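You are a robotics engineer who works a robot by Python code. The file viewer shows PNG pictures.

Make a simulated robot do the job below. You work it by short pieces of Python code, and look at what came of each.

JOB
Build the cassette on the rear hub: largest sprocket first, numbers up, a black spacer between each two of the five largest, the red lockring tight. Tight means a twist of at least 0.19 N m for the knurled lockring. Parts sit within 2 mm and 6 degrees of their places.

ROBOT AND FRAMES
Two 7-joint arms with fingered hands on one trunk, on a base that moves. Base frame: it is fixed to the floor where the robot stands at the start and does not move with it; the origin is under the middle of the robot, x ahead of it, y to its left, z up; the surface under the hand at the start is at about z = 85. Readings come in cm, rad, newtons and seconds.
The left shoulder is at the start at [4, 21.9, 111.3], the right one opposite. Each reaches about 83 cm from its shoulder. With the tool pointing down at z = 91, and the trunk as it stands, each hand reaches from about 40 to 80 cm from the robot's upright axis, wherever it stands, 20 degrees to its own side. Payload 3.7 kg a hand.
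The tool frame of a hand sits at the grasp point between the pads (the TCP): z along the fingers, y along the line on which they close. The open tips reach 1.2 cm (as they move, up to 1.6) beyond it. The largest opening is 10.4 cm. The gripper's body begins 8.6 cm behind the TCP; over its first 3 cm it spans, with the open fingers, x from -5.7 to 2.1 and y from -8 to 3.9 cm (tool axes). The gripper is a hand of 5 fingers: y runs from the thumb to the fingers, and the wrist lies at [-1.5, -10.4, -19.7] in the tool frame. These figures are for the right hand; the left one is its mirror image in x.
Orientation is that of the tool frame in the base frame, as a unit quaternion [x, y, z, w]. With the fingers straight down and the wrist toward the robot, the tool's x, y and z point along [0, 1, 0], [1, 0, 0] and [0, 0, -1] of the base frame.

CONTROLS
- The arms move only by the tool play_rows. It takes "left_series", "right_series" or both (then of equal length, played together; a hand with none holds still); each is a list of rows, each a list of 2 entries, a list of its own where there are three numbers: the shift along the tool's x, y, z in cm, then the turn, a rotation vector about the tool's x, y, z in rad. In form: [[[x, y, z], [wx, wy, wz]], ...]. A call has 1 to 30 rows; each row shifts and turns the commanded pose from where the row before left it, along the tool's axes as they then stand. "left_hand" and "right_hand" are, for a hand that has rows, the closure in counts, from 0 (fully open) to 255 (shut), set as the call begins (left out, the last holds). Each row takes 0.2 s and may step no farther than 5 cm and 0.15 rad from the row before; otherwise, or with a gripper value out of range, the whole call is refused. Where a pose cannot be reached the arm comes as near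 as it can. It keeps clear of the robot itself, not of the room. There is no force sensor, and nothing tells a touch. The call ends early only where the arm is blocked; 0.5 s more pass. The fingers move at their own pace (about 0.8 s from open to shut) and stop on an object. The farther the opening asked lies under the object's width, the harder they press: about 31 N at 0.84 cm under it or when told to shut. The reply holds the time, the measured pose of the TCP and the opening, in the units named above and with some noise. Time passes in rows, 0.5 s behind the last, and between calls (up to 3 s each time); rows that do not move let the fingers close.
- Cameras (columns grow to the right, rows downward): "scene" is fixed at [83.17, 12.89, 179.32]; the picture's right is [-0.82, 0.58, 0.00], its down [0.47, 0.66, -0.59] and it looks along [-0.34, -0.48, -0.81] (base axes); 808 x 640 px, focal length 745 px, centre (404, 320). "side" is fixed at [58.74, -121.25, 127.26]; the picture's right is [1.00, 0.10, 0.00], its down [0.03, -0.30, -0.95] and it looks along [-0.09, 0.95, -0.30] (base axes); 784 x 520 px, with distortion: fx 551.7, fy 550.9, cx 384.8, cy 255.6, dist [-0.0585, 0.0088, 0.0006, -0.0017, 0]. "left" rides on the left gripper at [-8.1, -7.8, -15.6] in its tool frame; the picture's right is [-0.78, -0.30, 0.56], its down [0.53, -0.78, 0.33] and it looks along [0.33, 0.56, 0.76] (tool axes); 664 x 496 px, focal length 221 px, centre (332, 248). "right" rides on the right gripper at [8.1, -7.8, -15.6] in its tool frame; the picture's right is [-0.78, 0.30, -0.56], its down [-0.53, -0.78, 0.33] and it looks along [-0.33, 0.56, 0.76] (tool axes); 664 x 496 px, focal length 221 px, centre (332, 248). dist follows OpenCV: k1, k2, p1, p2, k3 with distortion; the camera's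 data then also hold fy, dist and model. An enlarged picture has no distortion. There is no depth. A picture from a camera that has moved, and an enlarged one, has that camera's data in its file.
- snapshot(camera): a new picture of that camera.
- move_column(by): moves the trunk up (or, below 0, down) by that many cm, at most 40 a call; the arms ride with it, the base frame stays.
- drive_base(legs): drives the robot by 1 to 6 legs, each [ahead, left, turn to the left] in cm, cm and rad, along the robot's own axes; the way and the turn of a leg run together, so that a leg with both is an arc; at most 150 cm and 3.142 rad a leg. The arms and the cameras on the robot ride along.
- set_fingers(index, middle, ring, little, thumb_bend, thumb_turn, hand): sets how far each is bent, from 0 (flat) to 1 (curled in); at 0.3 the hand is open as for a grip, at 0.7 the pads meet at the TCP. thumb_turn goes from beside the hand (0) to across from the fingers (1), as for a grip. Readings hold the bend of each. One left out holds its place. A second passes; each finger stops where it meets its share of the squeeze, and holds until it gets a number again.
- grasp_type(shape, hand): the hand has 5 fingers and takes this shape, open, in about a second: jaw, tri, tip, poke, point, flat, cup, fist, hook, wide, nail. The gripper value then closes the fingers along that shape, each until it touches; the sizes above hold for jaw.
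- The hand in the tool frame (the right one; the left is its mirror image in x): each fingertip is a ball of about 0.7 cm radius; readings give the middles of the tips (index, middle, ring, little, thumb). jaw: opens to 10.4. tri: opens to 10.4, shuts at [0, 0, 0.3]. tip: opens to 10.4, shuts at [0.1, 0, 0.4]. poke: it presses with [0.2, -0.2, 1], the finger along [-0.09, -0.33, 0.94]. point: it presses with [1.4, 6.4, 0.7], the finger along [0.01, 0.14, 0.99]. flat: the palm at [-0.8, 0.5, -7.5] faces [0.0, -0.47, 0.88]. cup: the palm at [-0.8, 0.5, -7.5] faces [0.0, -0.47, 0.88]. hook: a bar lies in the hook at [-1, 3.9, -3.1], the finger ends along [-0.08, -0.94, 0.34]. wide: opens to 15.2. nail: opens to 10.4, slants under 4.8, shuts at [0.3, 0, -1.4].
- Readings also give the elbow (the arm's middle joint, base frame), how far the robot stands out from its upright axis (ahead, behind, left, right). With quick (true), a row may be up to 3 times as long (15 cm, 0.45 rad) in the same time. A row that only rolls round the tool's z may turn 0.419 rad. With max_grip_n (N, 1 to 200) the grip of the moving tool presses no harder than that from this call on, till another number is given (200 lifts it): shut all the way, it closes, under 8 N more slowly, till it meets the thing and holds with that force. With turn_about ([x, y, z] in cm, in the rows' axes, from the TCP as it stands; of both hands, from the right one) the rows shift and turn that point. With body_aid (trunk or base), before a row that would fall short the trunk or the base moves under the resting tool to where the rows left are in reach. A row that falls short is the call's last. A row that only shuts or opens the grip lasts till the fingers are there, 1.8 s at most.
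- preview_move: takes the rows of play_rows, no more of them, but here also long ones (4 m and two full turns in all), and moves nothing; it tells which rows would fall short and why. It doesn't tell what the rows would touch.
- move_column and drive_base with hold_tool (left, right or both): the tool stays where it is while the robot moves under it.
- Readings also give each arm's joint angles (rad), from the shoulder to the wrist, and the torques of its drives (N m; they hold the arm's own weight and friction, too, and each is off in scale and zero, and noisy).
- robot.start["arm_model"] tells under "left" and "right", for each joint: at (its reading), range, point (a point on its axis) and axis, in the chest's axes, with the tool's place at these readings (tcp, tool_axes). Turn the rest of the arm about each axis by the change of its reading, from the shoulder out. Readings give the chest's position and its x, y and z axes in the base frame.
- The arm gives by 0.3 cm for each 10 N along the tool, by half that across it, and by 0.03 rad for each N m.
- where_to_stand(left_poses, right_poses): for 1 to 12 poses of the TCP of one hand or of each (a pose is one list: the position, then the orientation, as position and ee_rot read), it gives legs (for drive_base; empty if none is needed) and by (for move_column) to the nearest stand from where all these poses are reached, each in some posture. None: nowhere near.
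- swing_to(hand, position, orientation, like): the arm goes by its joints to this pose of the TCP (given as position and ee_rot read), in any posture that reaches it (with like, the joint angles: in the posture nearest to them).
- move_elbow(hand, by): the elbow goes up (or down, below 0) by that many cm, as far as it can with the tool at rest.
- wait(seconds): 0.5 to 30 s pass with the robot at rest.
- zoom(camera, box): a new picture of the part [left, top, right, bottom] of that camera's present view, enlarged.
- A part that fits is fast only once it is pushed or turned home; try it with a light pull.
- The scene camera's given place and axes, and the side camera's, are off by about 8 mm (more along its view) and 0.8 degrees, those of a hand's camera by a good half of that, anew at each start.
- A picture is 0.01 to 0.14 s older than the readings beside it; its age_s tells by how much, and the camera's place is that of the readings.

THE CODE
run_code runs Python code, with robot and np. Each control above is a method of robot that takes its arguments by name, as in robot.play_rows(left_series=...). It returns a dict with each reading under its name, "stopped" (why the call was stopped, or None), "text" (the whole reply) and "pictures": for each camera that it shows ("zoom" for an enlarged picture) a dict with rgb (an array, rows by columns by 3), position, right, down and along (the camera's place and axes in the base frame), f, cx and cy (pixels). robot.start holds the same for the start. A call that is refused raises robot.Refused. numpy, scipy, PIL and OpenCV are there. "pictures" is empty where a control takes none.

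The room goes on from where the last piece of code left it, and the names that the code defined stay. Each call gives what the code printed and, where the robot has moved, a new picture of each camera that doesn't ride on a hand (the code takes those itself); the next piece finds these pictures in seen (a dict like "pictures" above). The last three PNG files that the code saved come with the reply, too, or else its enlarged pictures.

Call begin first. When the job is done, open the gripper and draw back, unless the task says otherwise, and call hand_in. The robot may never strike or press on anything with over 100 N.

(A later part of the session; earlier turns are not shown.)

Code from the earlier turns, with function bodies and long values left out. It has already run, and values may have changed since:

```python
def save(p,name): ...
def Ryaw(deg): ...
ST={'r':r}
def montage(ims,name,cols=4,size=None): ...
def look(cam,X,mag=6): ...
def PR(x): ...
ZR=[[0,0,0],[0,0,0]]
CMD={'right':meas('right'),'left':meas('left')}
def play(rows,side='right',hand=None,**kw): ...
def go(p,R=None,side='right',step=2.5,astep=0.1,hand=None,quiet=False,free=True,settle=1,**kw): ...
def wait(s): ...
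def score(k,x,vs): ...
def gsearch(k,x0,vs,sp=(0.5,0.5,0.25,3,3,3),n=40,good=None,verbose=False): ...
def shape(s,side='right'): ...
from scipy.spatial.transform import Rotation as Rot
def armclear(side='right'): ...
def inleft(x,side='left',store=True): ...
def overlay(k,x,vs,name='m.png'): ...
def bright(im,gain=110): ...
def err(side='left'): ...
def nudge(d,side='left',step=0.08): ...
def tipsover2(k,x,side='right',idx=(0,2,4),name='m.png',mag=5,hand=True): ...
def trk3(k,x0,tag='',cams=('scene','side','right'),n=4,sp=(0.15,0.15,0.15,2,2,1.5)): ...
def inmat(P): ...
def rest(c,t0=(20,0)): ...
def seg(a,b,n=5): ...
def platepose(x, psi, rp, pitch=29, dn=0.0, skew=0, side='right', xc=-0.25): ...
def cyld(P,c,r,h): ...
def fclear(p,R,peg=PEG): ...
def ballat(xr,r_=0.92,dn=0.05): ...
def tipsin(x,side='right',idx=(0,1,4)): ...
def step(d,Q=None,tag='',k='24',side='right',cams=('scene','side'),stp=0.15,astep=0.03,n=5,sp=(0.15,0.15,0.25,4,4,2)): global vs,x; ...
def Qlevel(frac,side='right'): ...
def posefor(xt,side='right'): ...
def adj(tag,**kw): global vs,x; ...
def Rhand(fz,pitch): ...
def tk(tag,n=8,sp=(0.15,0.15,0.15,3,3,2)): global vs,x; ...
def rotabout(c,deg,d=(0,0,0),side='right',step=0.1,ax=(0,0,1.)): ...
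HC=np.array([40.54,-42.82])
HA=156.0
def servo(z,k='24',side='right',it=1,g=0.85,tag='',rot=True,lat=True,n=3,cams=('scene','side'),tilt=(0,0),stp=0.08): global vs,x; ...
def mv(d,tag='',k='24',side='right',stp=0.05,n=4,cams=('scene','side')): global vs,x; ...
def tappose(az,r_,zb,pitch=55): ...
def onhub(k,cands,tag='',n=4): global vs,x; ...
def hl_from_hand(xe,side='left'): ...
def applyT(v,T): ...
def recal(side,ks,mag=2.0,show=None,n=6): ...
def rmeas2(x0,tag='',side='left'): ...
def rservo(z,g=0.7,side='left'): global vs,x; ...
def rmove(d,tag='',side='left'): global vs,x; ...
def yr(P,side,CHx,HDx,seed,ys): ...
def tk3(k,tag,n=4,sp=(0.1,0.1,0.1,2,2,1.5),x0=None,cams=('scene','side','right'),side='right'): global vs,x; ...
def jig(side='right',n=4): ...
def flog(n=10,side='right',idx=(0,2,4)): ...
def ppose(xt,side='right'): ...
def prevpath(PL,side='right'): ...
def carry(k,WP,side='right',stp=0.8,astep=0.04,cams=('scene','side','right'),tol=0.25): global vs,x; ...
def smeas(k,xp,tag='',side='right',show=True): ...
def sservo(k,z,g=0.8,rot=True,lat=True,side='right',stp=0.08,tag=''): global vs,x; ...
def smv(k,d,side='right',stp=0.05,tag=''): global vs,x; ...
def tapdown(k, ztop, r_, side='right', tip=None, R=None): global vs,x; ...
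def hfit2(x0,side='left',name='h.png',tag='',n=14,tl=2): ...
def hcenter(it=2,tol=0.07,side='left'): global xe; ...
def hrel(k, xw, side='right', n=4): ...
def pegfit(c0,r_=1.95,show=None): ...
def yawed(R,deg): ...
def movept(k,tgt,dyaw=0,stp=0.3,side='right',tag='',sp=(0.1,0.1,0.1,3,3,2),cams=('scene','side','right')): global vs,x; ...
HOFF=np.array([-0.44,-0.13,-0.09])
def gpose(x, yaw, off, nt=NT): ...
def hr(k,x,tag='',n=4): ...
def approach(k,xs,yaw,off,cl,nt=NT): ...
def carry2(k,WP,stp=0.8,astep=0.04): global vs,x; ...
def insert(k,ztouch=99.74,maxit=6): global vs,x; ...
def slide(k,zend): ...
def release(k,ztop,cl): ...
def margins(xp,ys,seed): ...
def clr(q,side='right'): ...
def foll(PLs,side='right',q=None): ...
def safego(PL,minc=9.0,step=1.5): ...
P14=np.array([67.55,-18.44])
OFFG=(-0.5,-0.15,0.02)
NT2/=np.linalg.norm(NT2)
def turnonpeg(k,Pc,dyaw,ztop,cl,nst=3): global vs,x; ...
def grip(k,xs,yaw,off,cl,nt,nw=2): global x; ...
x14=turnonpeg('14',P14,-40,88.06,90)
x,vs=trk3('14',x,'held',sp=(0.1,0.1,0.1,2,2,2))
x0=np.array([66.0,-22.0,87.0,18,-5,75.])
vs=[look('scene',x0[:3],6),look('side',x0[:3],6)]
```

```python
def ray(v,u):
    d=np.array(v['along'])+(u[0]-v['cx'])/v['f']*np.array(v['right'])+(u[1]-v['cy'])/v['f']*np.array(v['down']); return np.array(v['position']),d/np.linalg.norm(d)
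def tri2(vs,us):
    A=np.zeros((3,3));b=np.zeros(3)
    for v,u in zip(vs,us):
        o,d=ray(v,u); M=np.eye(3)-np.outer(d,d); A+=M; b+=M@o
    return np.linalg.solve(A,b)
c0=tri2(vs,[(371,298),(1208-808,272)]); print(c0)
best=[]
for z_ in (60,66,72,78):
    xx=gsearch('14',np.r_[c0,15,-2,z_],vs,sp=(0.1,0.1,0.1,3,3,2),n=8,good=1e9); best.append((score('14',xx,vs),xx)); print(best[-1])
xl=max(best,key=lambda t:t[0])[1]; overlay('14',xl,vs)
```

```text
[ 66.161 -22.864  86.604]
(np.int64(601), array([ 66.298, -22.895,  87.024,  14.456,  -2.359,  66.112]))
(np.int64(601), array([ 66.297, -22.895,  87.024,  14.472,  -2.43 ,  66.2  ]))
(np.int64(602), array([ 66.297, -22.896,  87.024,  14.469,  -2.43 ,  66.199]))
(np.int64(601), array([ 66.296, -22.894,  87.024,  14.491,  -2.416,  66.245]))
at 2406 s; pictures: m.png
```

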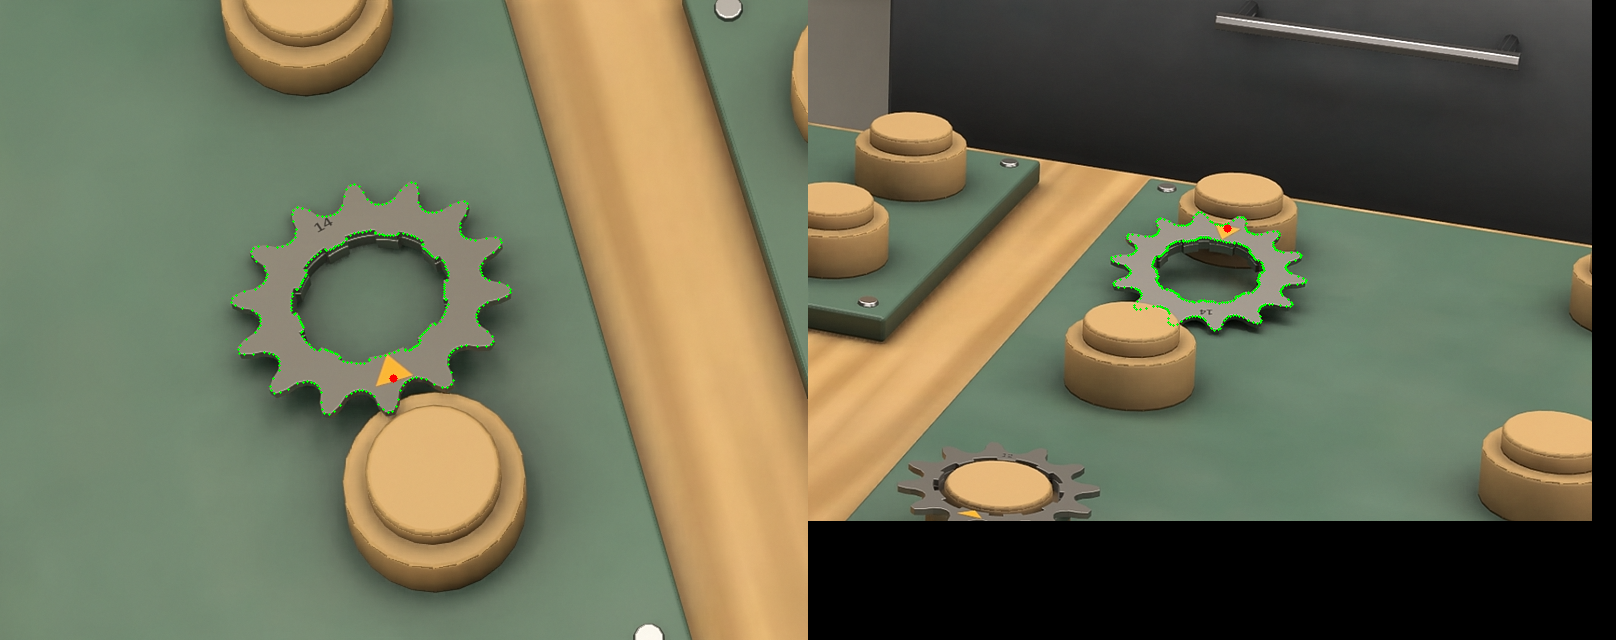

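```python
shape('tip'); print(ST['r']['right_fingertips'])
for c_ in (70,88):
    r=play([ZR]*4,'right',c_,max_grip_n=200); print(c_,r['right_width'],r['right_fingertips'])
TT_=np.array([robot.wait(seconds=0.5)['right_fingertips'] for i in range(3)]).mean(0); print(TT_)
Rg=Ryaw(-9.5)
foll([([66,-34,103],Ryaw(20)),([66.3,-23,95],Rg),([66.3,-23,87.2],Rg)])
print(prevpath([([66,-34,103],Ryaw(20)),([66.3,-23,95],Rg),([66.3,-23,87.2],Rg)]))
safego([([66,-34,103],Ryaw(20)),([66.3,-23,96],Rg),([66.3,-22.9,90.5],Rg)])
hr('14',xl,'above')
tipsover2('14',xl,idx=(0,4))
```

```text
[[0.01, 5.77, 0.2], [-0.9, -0.36, -4.29], [-2.51, -0.66, -5.44], [-3.7, -1.09, -5.77], [-0.06, -5.9, 0.19]]
70 7.73 [[-0.01, 4.42, 0.41], [-0.96, -0.36, -4.68], [-2.47, -0.72, -5.5], [-3.57, -0.92, -6.13], [0.01, -4.6, 0.27]]
88 6.84 [[-0.06, 4.02, 0.4], [-0.96, -0.36, -4.68], [-2.47, -0.72, -5.5], [-3.59, -0.77, -6.17], [0.03, -4.23, 0.24]]
[[-0.06  4.02  0.4 ]
 [-0.96 -0.36 -4.68]
 [-2.47 -0.72 -5.5 ]
 [-3.59 -0.77 -6.17]
 [ 0.03 -4.23  0.24]]
[ 66 -34 103] yaw 20 0.74 [ 1.83  0.68 -1.82  1.43  1.4  -0.98  0.67] [ 37. -61. 124.] [28.2, 24.7]
[ 66.3 -23.   95. ] yaw -10 0.64 [ 1.7   0.24 -1.91  1.2   1.15 -1.18  1.45] [ 41. -47. 121.] [21.1, 19.6]
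[ 66.3 -23.   87.2] yaw -10 0.59 [ 1.57  0.21 -1.97  1.13  1.05 -1.08  1.53] [ 41. -46. 117.] [16.8, 14.8]
every row is in reach
right fingertips at the last pose, as now bent (base frame): [[70.2, -23.7, 86.8], [65.7, -23.8, 91.9], [65.1, -25.3, 92.7], [64.9, -26.4, 93.4], [62.1, -22.3, 86.9]]
[ 66 -34 103] ([27.9, 24.4], [36.52, -60.65, 123.76])
[ 66.3 -23.   96. ] ([21.3, 20.1], [40.16, -47.35, 121.19])
[ 66.3 -22.9  90.5] ([18.4, 16.6], [40.63, -46.73, 118.51])
    above in hand [-0.01 -0.15  3.59] n [-0.241  0.001] sc 299 | tips n [3.22 8.35 9.51 3.33] r [4.28 1.1  0.61 4.17]
   tips r [4.26 4.24] gap off deg [0.6 1. ] n [3.23 3.3 ]
at 2420 s; pictures: scene, side, m.png
```

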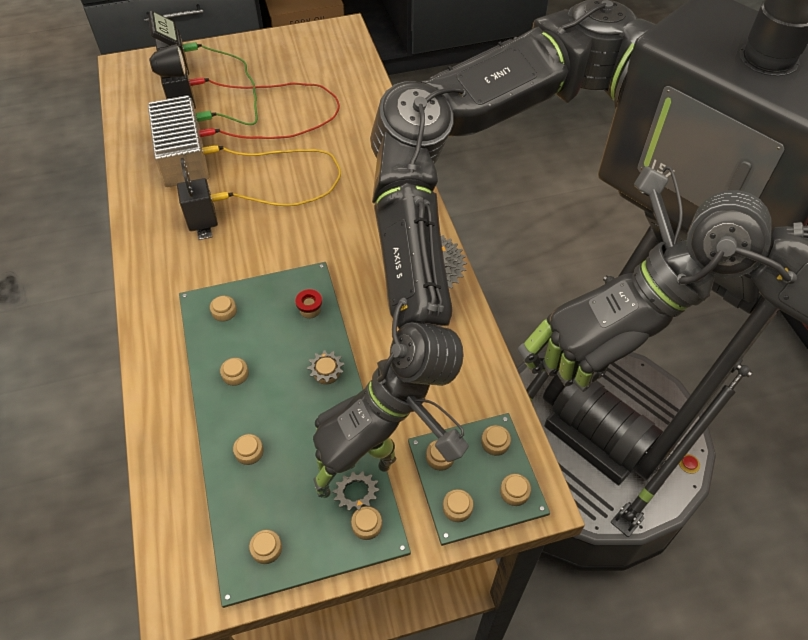

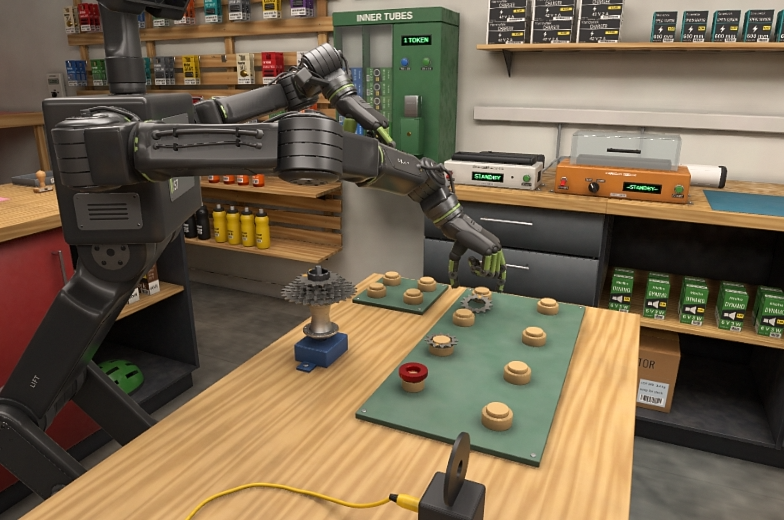

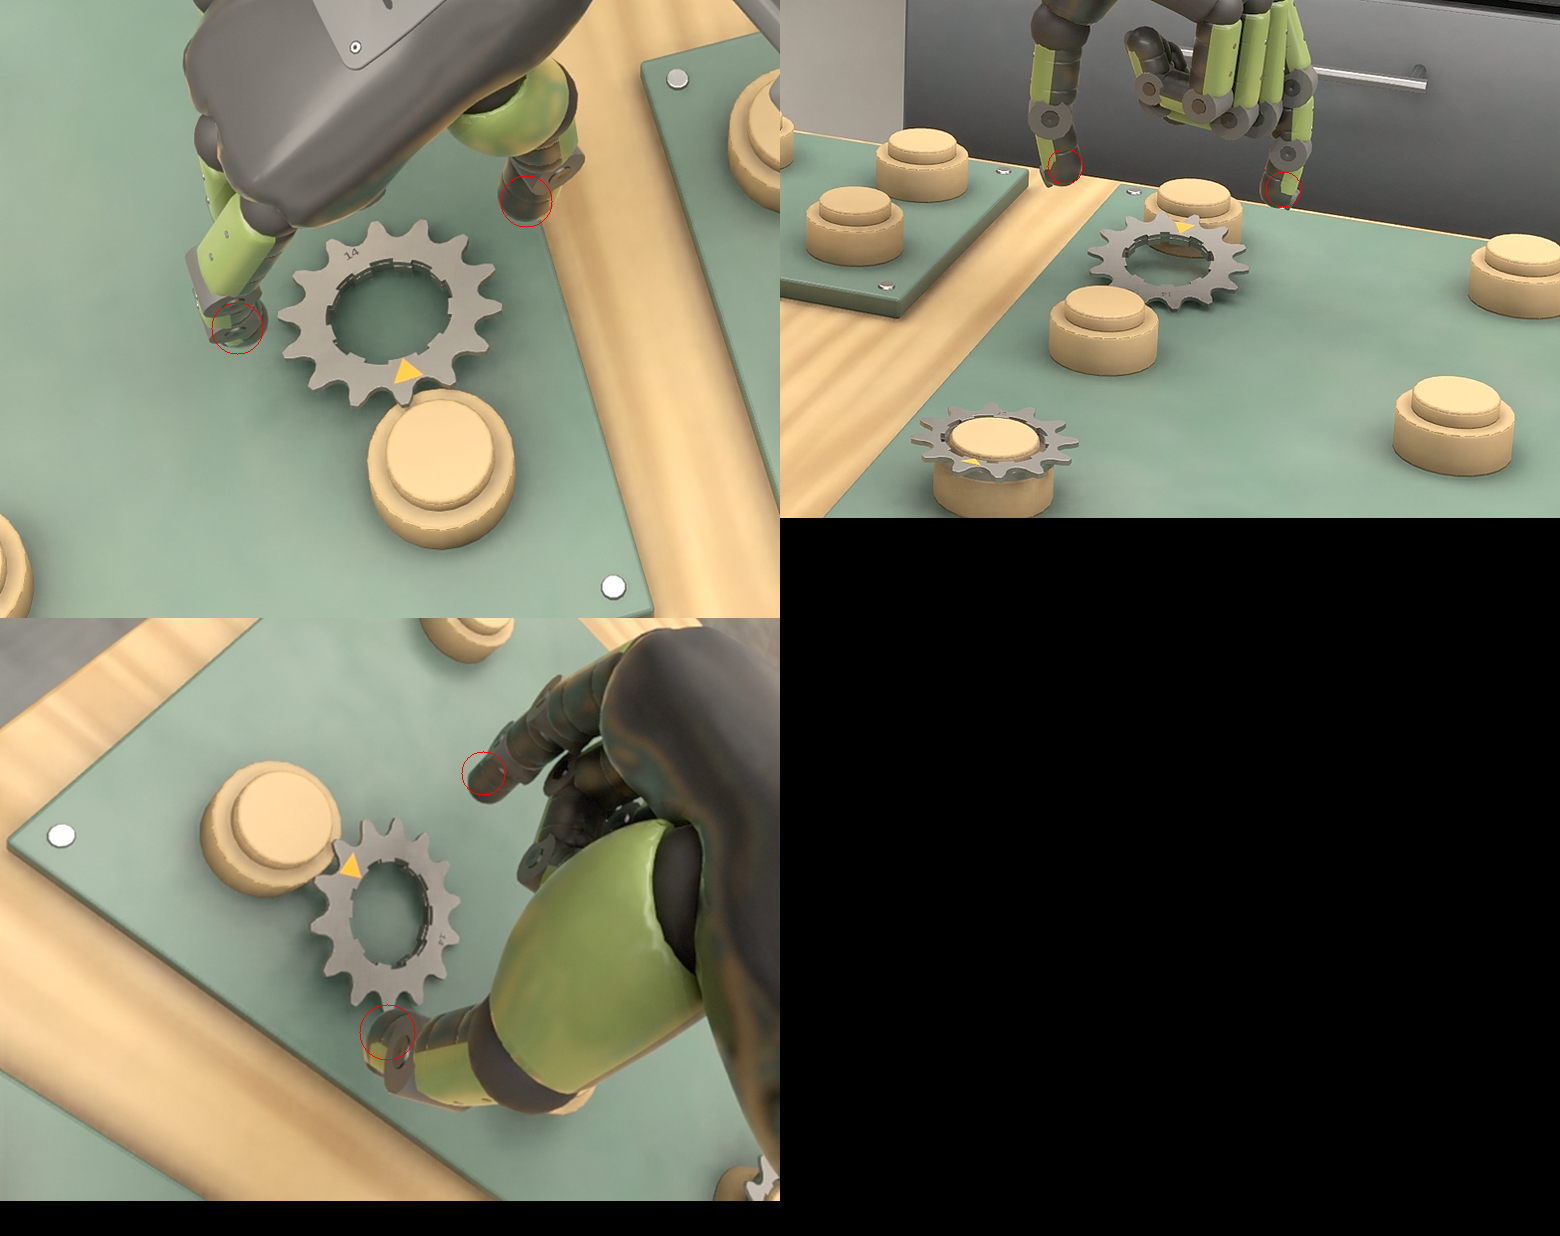

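```python
def gpose2(xs,yaw,off,nt):
    # tool pose with the (tilted) sprocket's normal along nt and its top centre at off
    t,Rd=PR(xs); R=Ryaw(yaw); n=R@nt; a=np.cross(n,Rd[:,2]); s=np.linalg.norm(a)
    R=Rot.from_rotvec(a/s*np.arcsin(s)).as_matrix()@R; return t-R@np.array(off),R
nt=np.array([-0.12,0.012,-1]); nt/=np.linalg.norm(nt); OFFT=np.array([-0.02,-0.15,0.16])
pg,Rg=gpose2(xl,-9.5,OFFT,nt)
go(pg+[0,0,1.5],Rg,step=0.5,astep=0.04,quiet=True); c,nn=hr('14',xl,'above')
d=Rg@(c-OFFT); print(d); pg=CMD['right'][0]+d
go(pg+[0,0,0.3],Rg,step=0.3,free=False,settle=2,quiet=True); c,nn=hr('14',xl,'+0.3')
d=Rg@(c-OFFT); nudge(d*[0.9,0.9,0.85],'right'); c,nn=hr('14',xl,'down'); err('right'); print(armclear())
tipsover2('14',xl,idx=(0,4),mag=6)
```

```text
above in hand [-0.07 -0.23  1.66] n [-0.114  0.006] sc 302 | tips n [1.38 6.49 7.47 1.46] r [4.3  0.23 1.66 4.02]
[-0.037  0.162 -1.492]
    +0.3 in hand [-0.19 -0.14  0.57] n [-0.108  0.006] sc 274 | tips n [0.29 5.39 6.37 0.37] r [4.21 0.32 1.72 4.1 ]
    down in hand [ 0.02 -0.2   0.13] n [-0.108  0.007] sc 286 | tips n [-0.12  4.98  5.95 -0.05] r [4.27 0.5  1.96 4.03]
   err [-0.04 -0.02 -0.06] [ 0.19 -0.16 -0.01] [[-0.04, 4.07, 0.38], [-0.96, -0.36, -4.68], [0.03, -4.23, 0.24]]
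([16.6, 13.4], [40.6, -49.11, 116.14])
   tips r [4.11 4.2 ] gap off deg [-12.2 -11.9] n [-0.2  -0.18]
at 2424 s; pictures: scene, side, m.png
```

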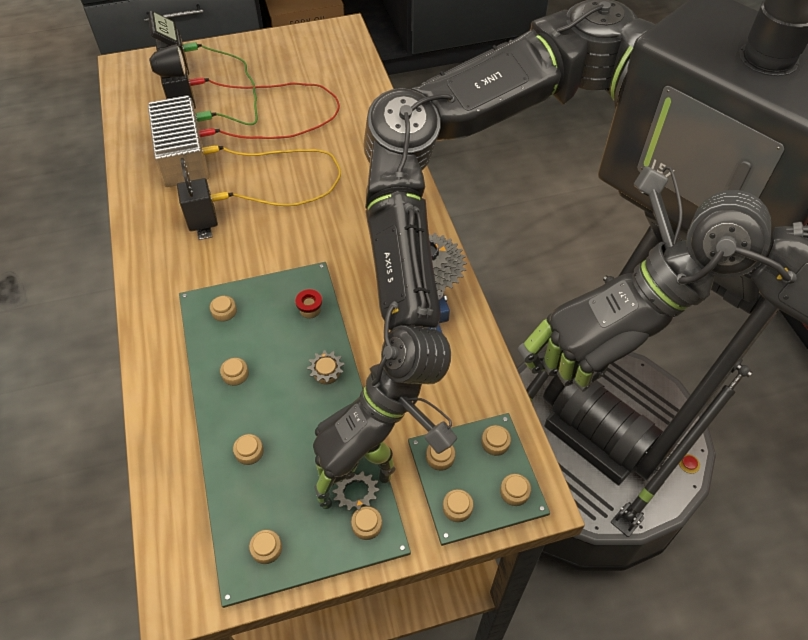

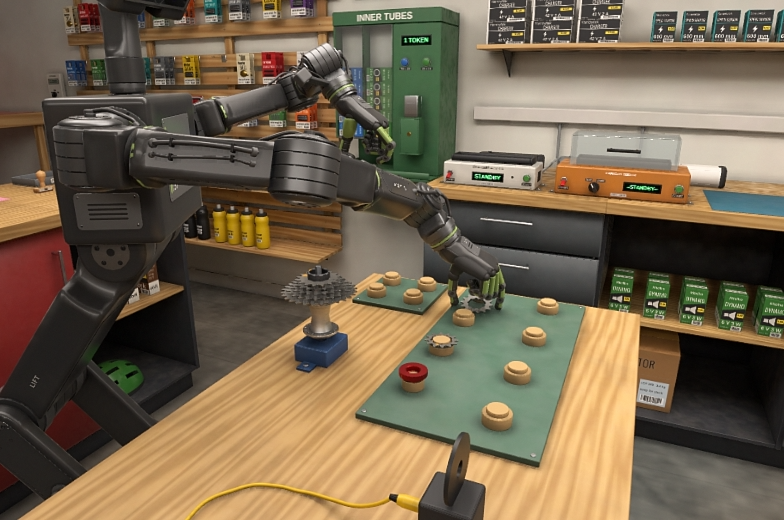

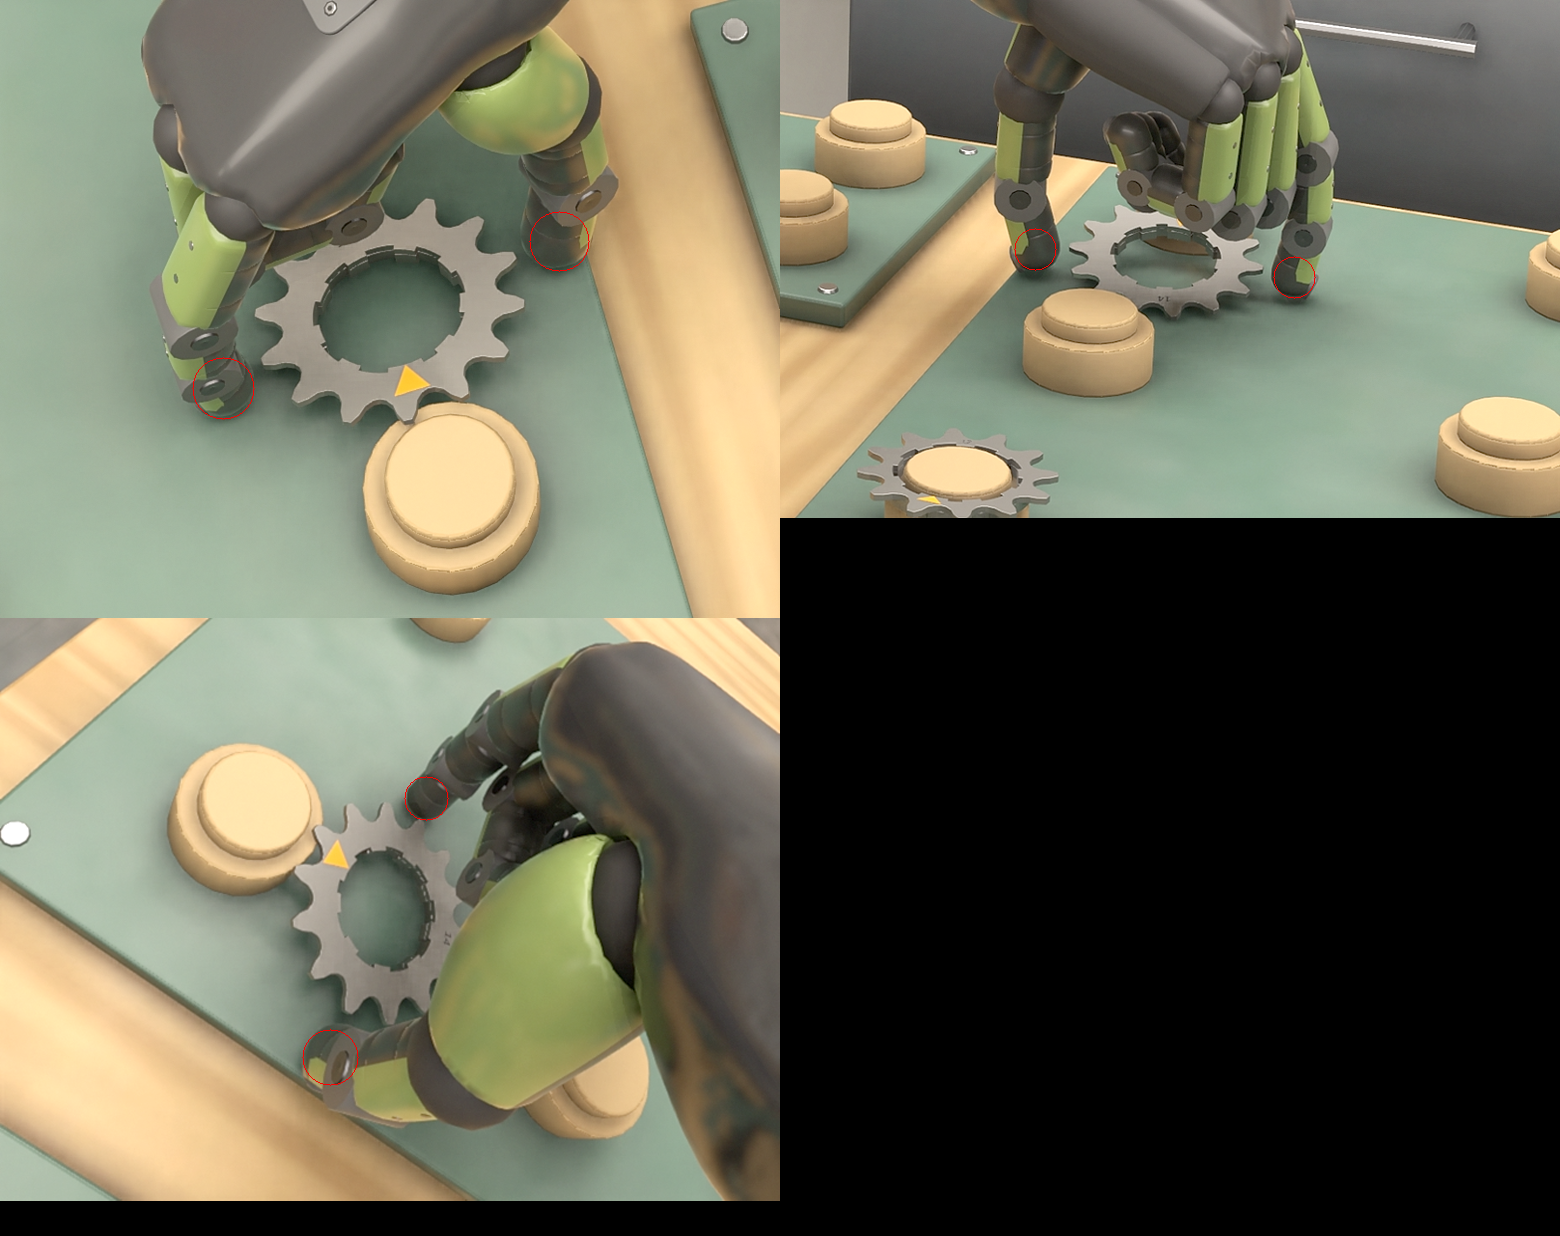

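```python
def hr(k,x,tag='',n=4,minsc=110):
    c,nn,sc=hrel(k,x,n=n)
    if sc<minsc: c,nn,sc=hrel(k,x,n=14)
    c=c+HOFF; idx=[0,4] if ST['r']['right_shape'] in('tip','nail') else [0,1,2,4]; T=np.array(ST['r']['right_fingertips'])[idx]; D=T-c; h=D@nn
    print('   ',tag,'in hand',np.round(c,2),'n',np.round(nn[:2],3),'sc',sc,'| tips n',np.round(h+0.09,2),'r',np.round(np.linalg.norm(D-np.outer(h,nn),axis=1),2))
    if sc<minsc: save(look('right',x[:3],2.8),'m.png'); raise RuntimeError('lost the sprocket in the hand camera')
    return c,nn
r=play([ZR]*8,'right',255,max_grip_n=5); print(r['right_fingertips'],r['right_width'])
c,nn=hr('14',xl,'closed')
x,vs=trk3('14',xl,'closed',sp=(0.1,0.1,0.1,2,2,2),cams=('scene','side')); overlay('14',x,vs+[look('right',x[:3],2.8)])
```

```text
[[-0.03, 3.53, 0.42], [-0.95, -0.29, -5.63], [-2.42, -0.58, -6.27], [-3.71, -0.52, -6.89], [0.0, -3.61, 0.29]] 5.61
    closed in hand [ 0.02 -0.16  0.19] n [-0.108  0.004] sc 262 | tips n [-0.11 -0.02] r [3.69 3.45]
closed [ 66.32 -22.9   87.02  14.46  -2.33  65.74] sc 551
at 2427 s; pictures: scene, side, m.png
```

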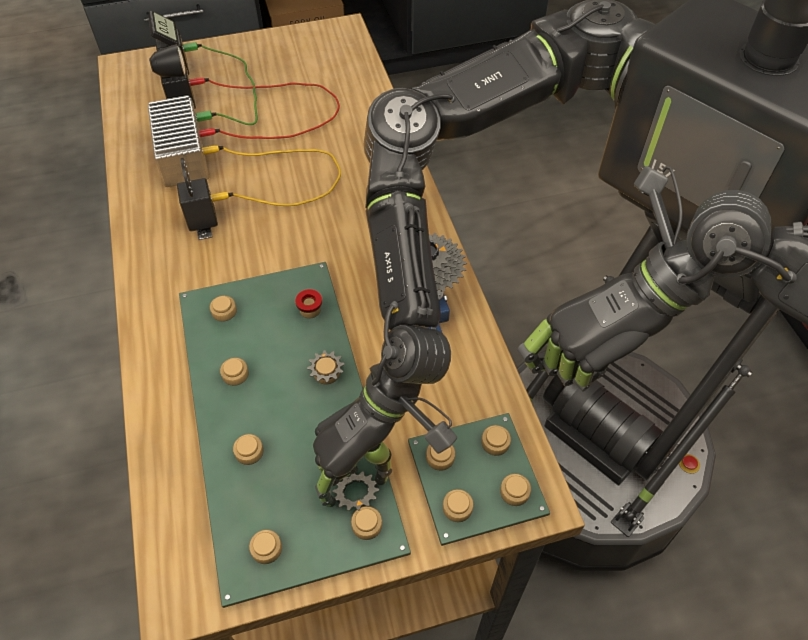

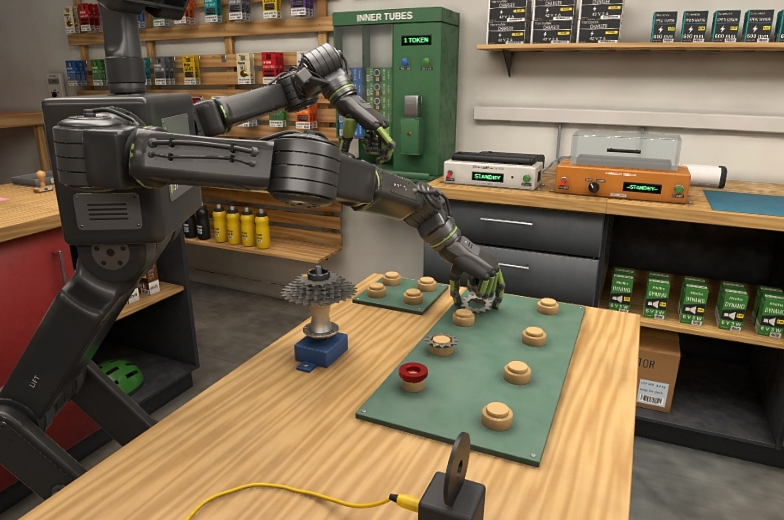

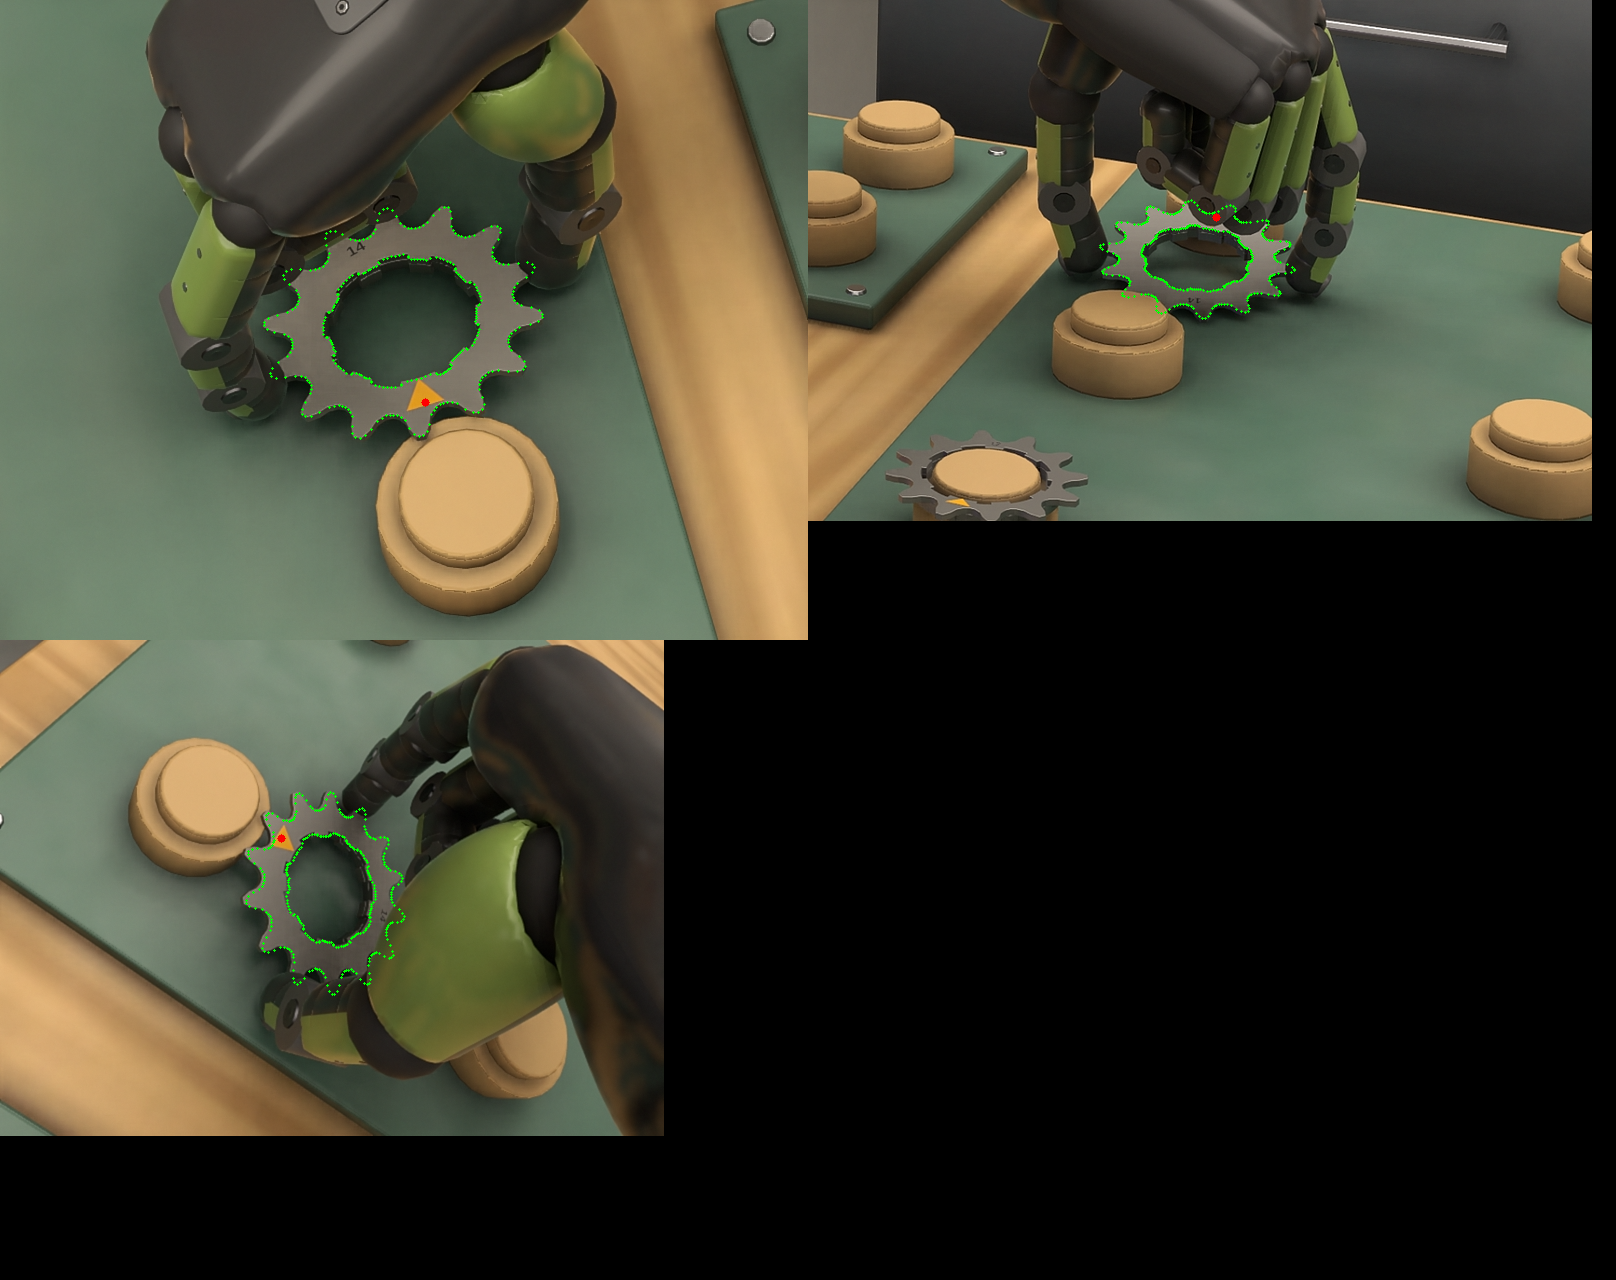

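```python
nudge([0,0,0.3],'right'); x=x+[0,0,0.3,0,0,0]; c0,n0=hr('14',x,'lift')
for i in range(5):
    wait(3); c,nn=hr('14',x,'t')
    if np.linalg.norm(c-c0)>0.2 or np.linalg.norm(nn-n0)>0.1: print('moving'); break
x,vs=trk3('14',x,'held',sp=(0.1,0.1,0.1,2,2,2),cams=('scene','side')); overlay('14',x,vs)
```

```text
lift in hand [ 0.03 -0.13  0.23] n [-0.085  0.008] sc 263 | tips n [-0.06 -0.  ] r [3.66 3.33]
    t in hand [ 0.03 -0.13  0.23] n [-0.086  0.008] sc 265 | tips n [-0.06 -0.  ] r [3.66 3.33]
    t in hand [ 0.03 -0.13  0.23] n [-0.085  0.008] sc 264 | tips n [-0.06 -0.  ] r [3.66 3.33]
    t in hand [ 0.03 -0.13  0.23] n [-0.085  0.008] sc 264 | tips n [-0.06 -0.01] r [3.66 3.33]
    t in hand [ 0.03 -0.13  0.23] n [-0.085  0.008] sc 264 | tips n [-0.06 -0.  ] r [3.66 3.33]
    t in hand [ 0.03 -0.13  0.23] n [-0.085  0.008] sc 261 | tips n [-0.06 -0.01] r [3.66 3.33]
held [ 66.24 -22.93  87.32  13.47  -2.26  65.54] sc 555
at 2443 s; pictures: scene, side, m.png
```

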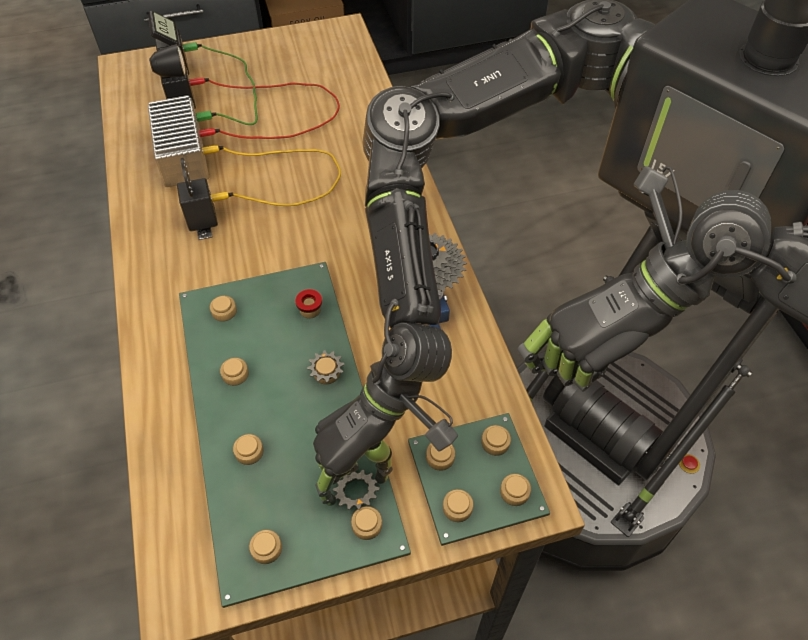

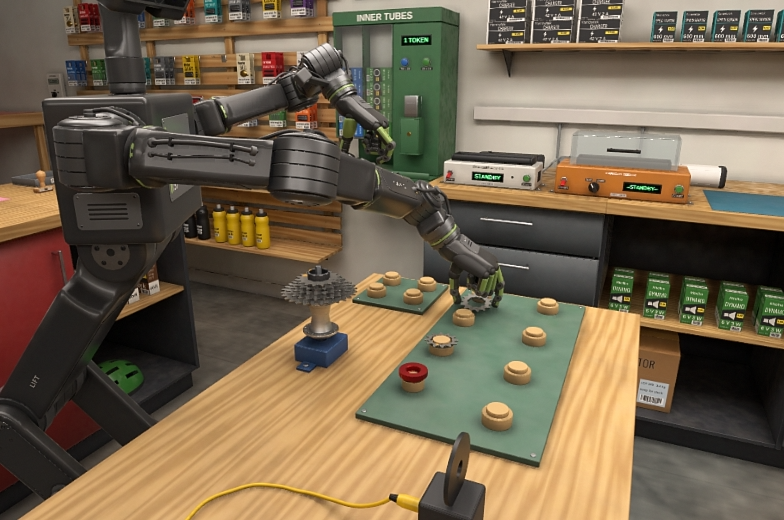

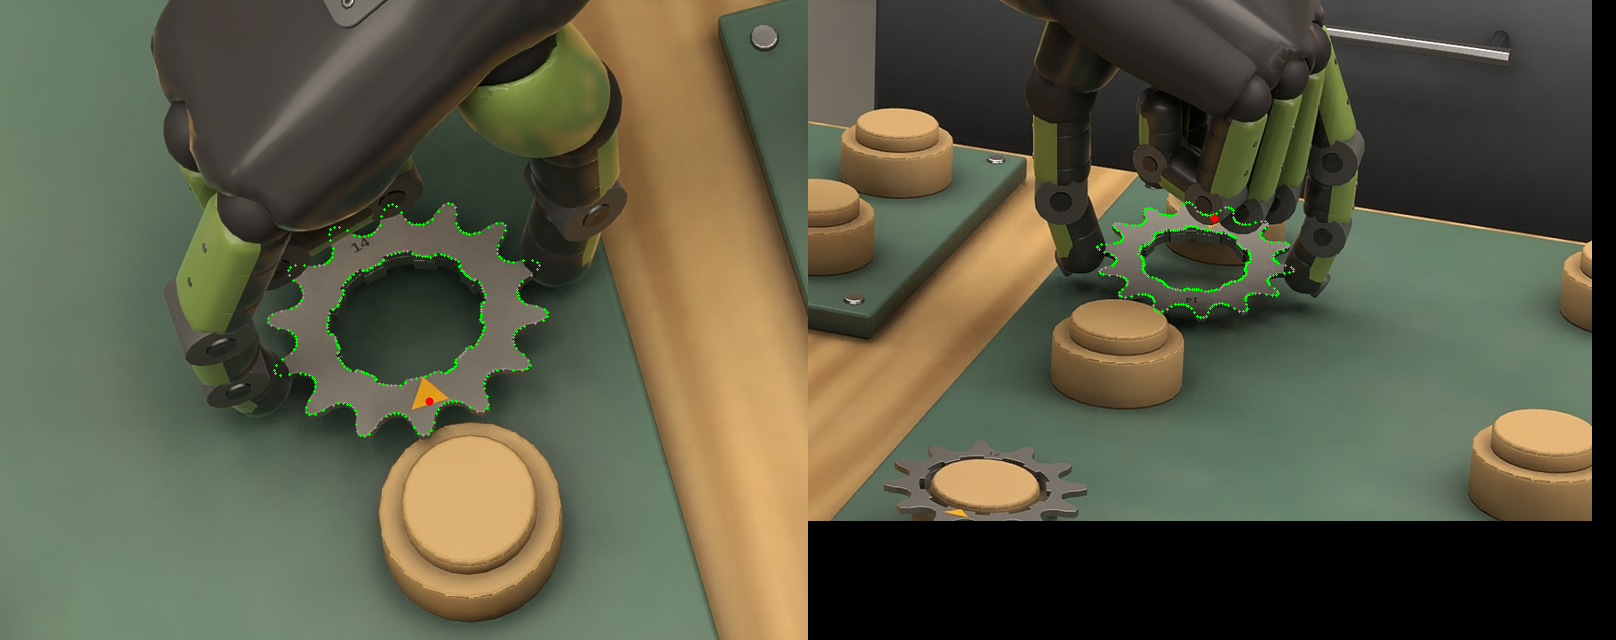

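```python
inleft(x,'right'); z0=x[5]
WP=[[66.2,-23.2,90.0,x[3],x[4],z0],[66.2,-24,90.5,0,0,z0+5],[61,-32,92,0,0,z0+40],[55,-39,93.5,0,0,z0+62],[53.5,-40,102.6,0,0,z0+66],[*HC,102.6,0,0,HA],[*HC,101.3,0,0,HA]]
PL=[ppose(w) for w in WP]+[ppose([*HC,99.4,0,0,HA])]
print(prevpath(PL)); foll(PL)
ok=carry2('14',WP)
if ok: x,vs=smeas('14',x)
overlay('14',x,vs)
```

```text
in right [-0.11 -0.12  0.09] n [-0.102  0.012 -0.995] zero dir 95.6 [[-0.03, 3.53, 0.42], [-0.95, -0.29, -5.63], [-0.07, -3.46, 0.31]]
every row is in reach
right fingertips at the last pose, as now bent (base frame): [[41.0, -39.2, 99.1], [40.7, -43.1, 105.2], [42.2, -43.6, 105.9], [43.3, -43.8, 106.6], [39.9, -46.1, 99.1]]
[ 66.3 -23.1  90.1] yaw -10 0.69 [ 1.58  0.33 -1.88  1.27  0.99 -1.05  1.6 ] [ 41. -50. 117.] [18.3, 15.2]
[ 66.3 -23.9  90.6] yaw -5 0.62 [ 1.62  0.22 -1.94  1.16  1.06 -1.16  1.38] [ 41. -46. 119.] [18.5, 16.7]
[ 61.  -31.8  92.1] yaw 30 0.56 [ 1.74  0.68 -2.01  1.66  1.09 -0.79  0.87] [ 37. -61. 121.] [26.6, 15.6]
[ 55.  -38.8  93.6] yaw 52 0.46 [ 1.87  1.01 -2.1   1.87  1.43 -0.62  0.17] [ 31. -69. 122.] [32.1, 15.4]
[ 53.5 -39.8 102.7] yaw 56 0.52 [ 2.07  1.08 -2.04  1.91  1.71 -0.81 -0.05] [ 28. -71. 125.] [34.0, 23.6]
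[ 40.4 -42.7 102.7] yaw 81 0.28 [ 2.13  1.42 -2.    2.23  1.94 -0.99 -0.53] [ 20. -76. 121.] [35.7, 24.3]
[ 40.4 -42.7 101.4] yaw 81 0.27 [ 2.11  1.42 -2.02  2.24  1.91 -0.96 -0.54] [ 20. -76. 120.] [35.7, 23.2]
[ 40.4 -42.7  99.5] yaw 81 0.27 [ 2.07  1.43 -2.05  2.25  1.87 -0.91 -0.55] [ 20. -76. 120.] [35.7, 21.5]
    start in hand [ 0.03 -0.13  0.23] n [-0.087  0.008] sc 259 | tips n [-0.07 -0.01] r [3.66 3.33]
    [ 66.2 -23.2  90. ] in hand [ 0.04 -0.14  0.22] n [-0.088  0.006] sc 260 | tips n [-0.09 -0.01] r [3.67 3.32]
    [ 66.2 -24.   90.5] in hand [-0.02 -0.12  0.2 ] n [-0.087  0.015] sc 221 | tips n [-0.05 -0.  ] r [3.75 3.5 ]
    [ 61 -32  92] in hand [ 0.04 -0.12  0.19] n [-0.087  0.016] sc 266 | tips n [-0.05 -0.09] r [3.75 3.39]
    [ 55.  -39.   93.5] in hand [ 0.03 -0.11  0.21] n [-0.081  0.017] sc 257 | tips n [-0.02 -0.07] r [3.74 3.4 ]
    [ 53.5 -40.  102.6] in hand [ 0.04 -0.12  0.2 ] n [-0.083  0.015] sc 252 | tips n [-0.05 -0.08] r [3.76 3.39]
    [ 40.5 -42.8 102.6] in hand [ 0.04 -0.12  0.19] n [-0.08   0.021] sc 204 | tips n [-0.03 -0.11] r [3.76 3.38]
    [ 40.5 -42.8 101.3] in hand [ 0.05 -0.12  0.19] n [-0.08   0.025] sc 216 | tips n [-0.01 -0.12] r [3.76 3.39]
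end [ 40.29 -42.68 101.22  -0.5   -0.47 156.18] sc 367
      in right [ 0.17 -0.05  0.17] n [-0.09   0.019 -0.996] zero dir 94.9 [[0.02, 3.63, 0.39], [-0.95, -0.29, -5.63], [-0.03, -3.51, 0.32]]
([35.7, 23.2], [20.22, -76.26, 119.67])
 | fixed off [-0.251  0.149] z 101.22 tilt [-0.5 -0.5] zero 156.0 | hand+side off [-0.239  0.171] z 101.22 tilt [-0.8 -0.5] zero 155.8 | all off [-0.243  0.157] z 101.22 tilt [-0.6 -0.5] zero 156.0 487
at 2462 s; pictures: scene, side, m.png
```

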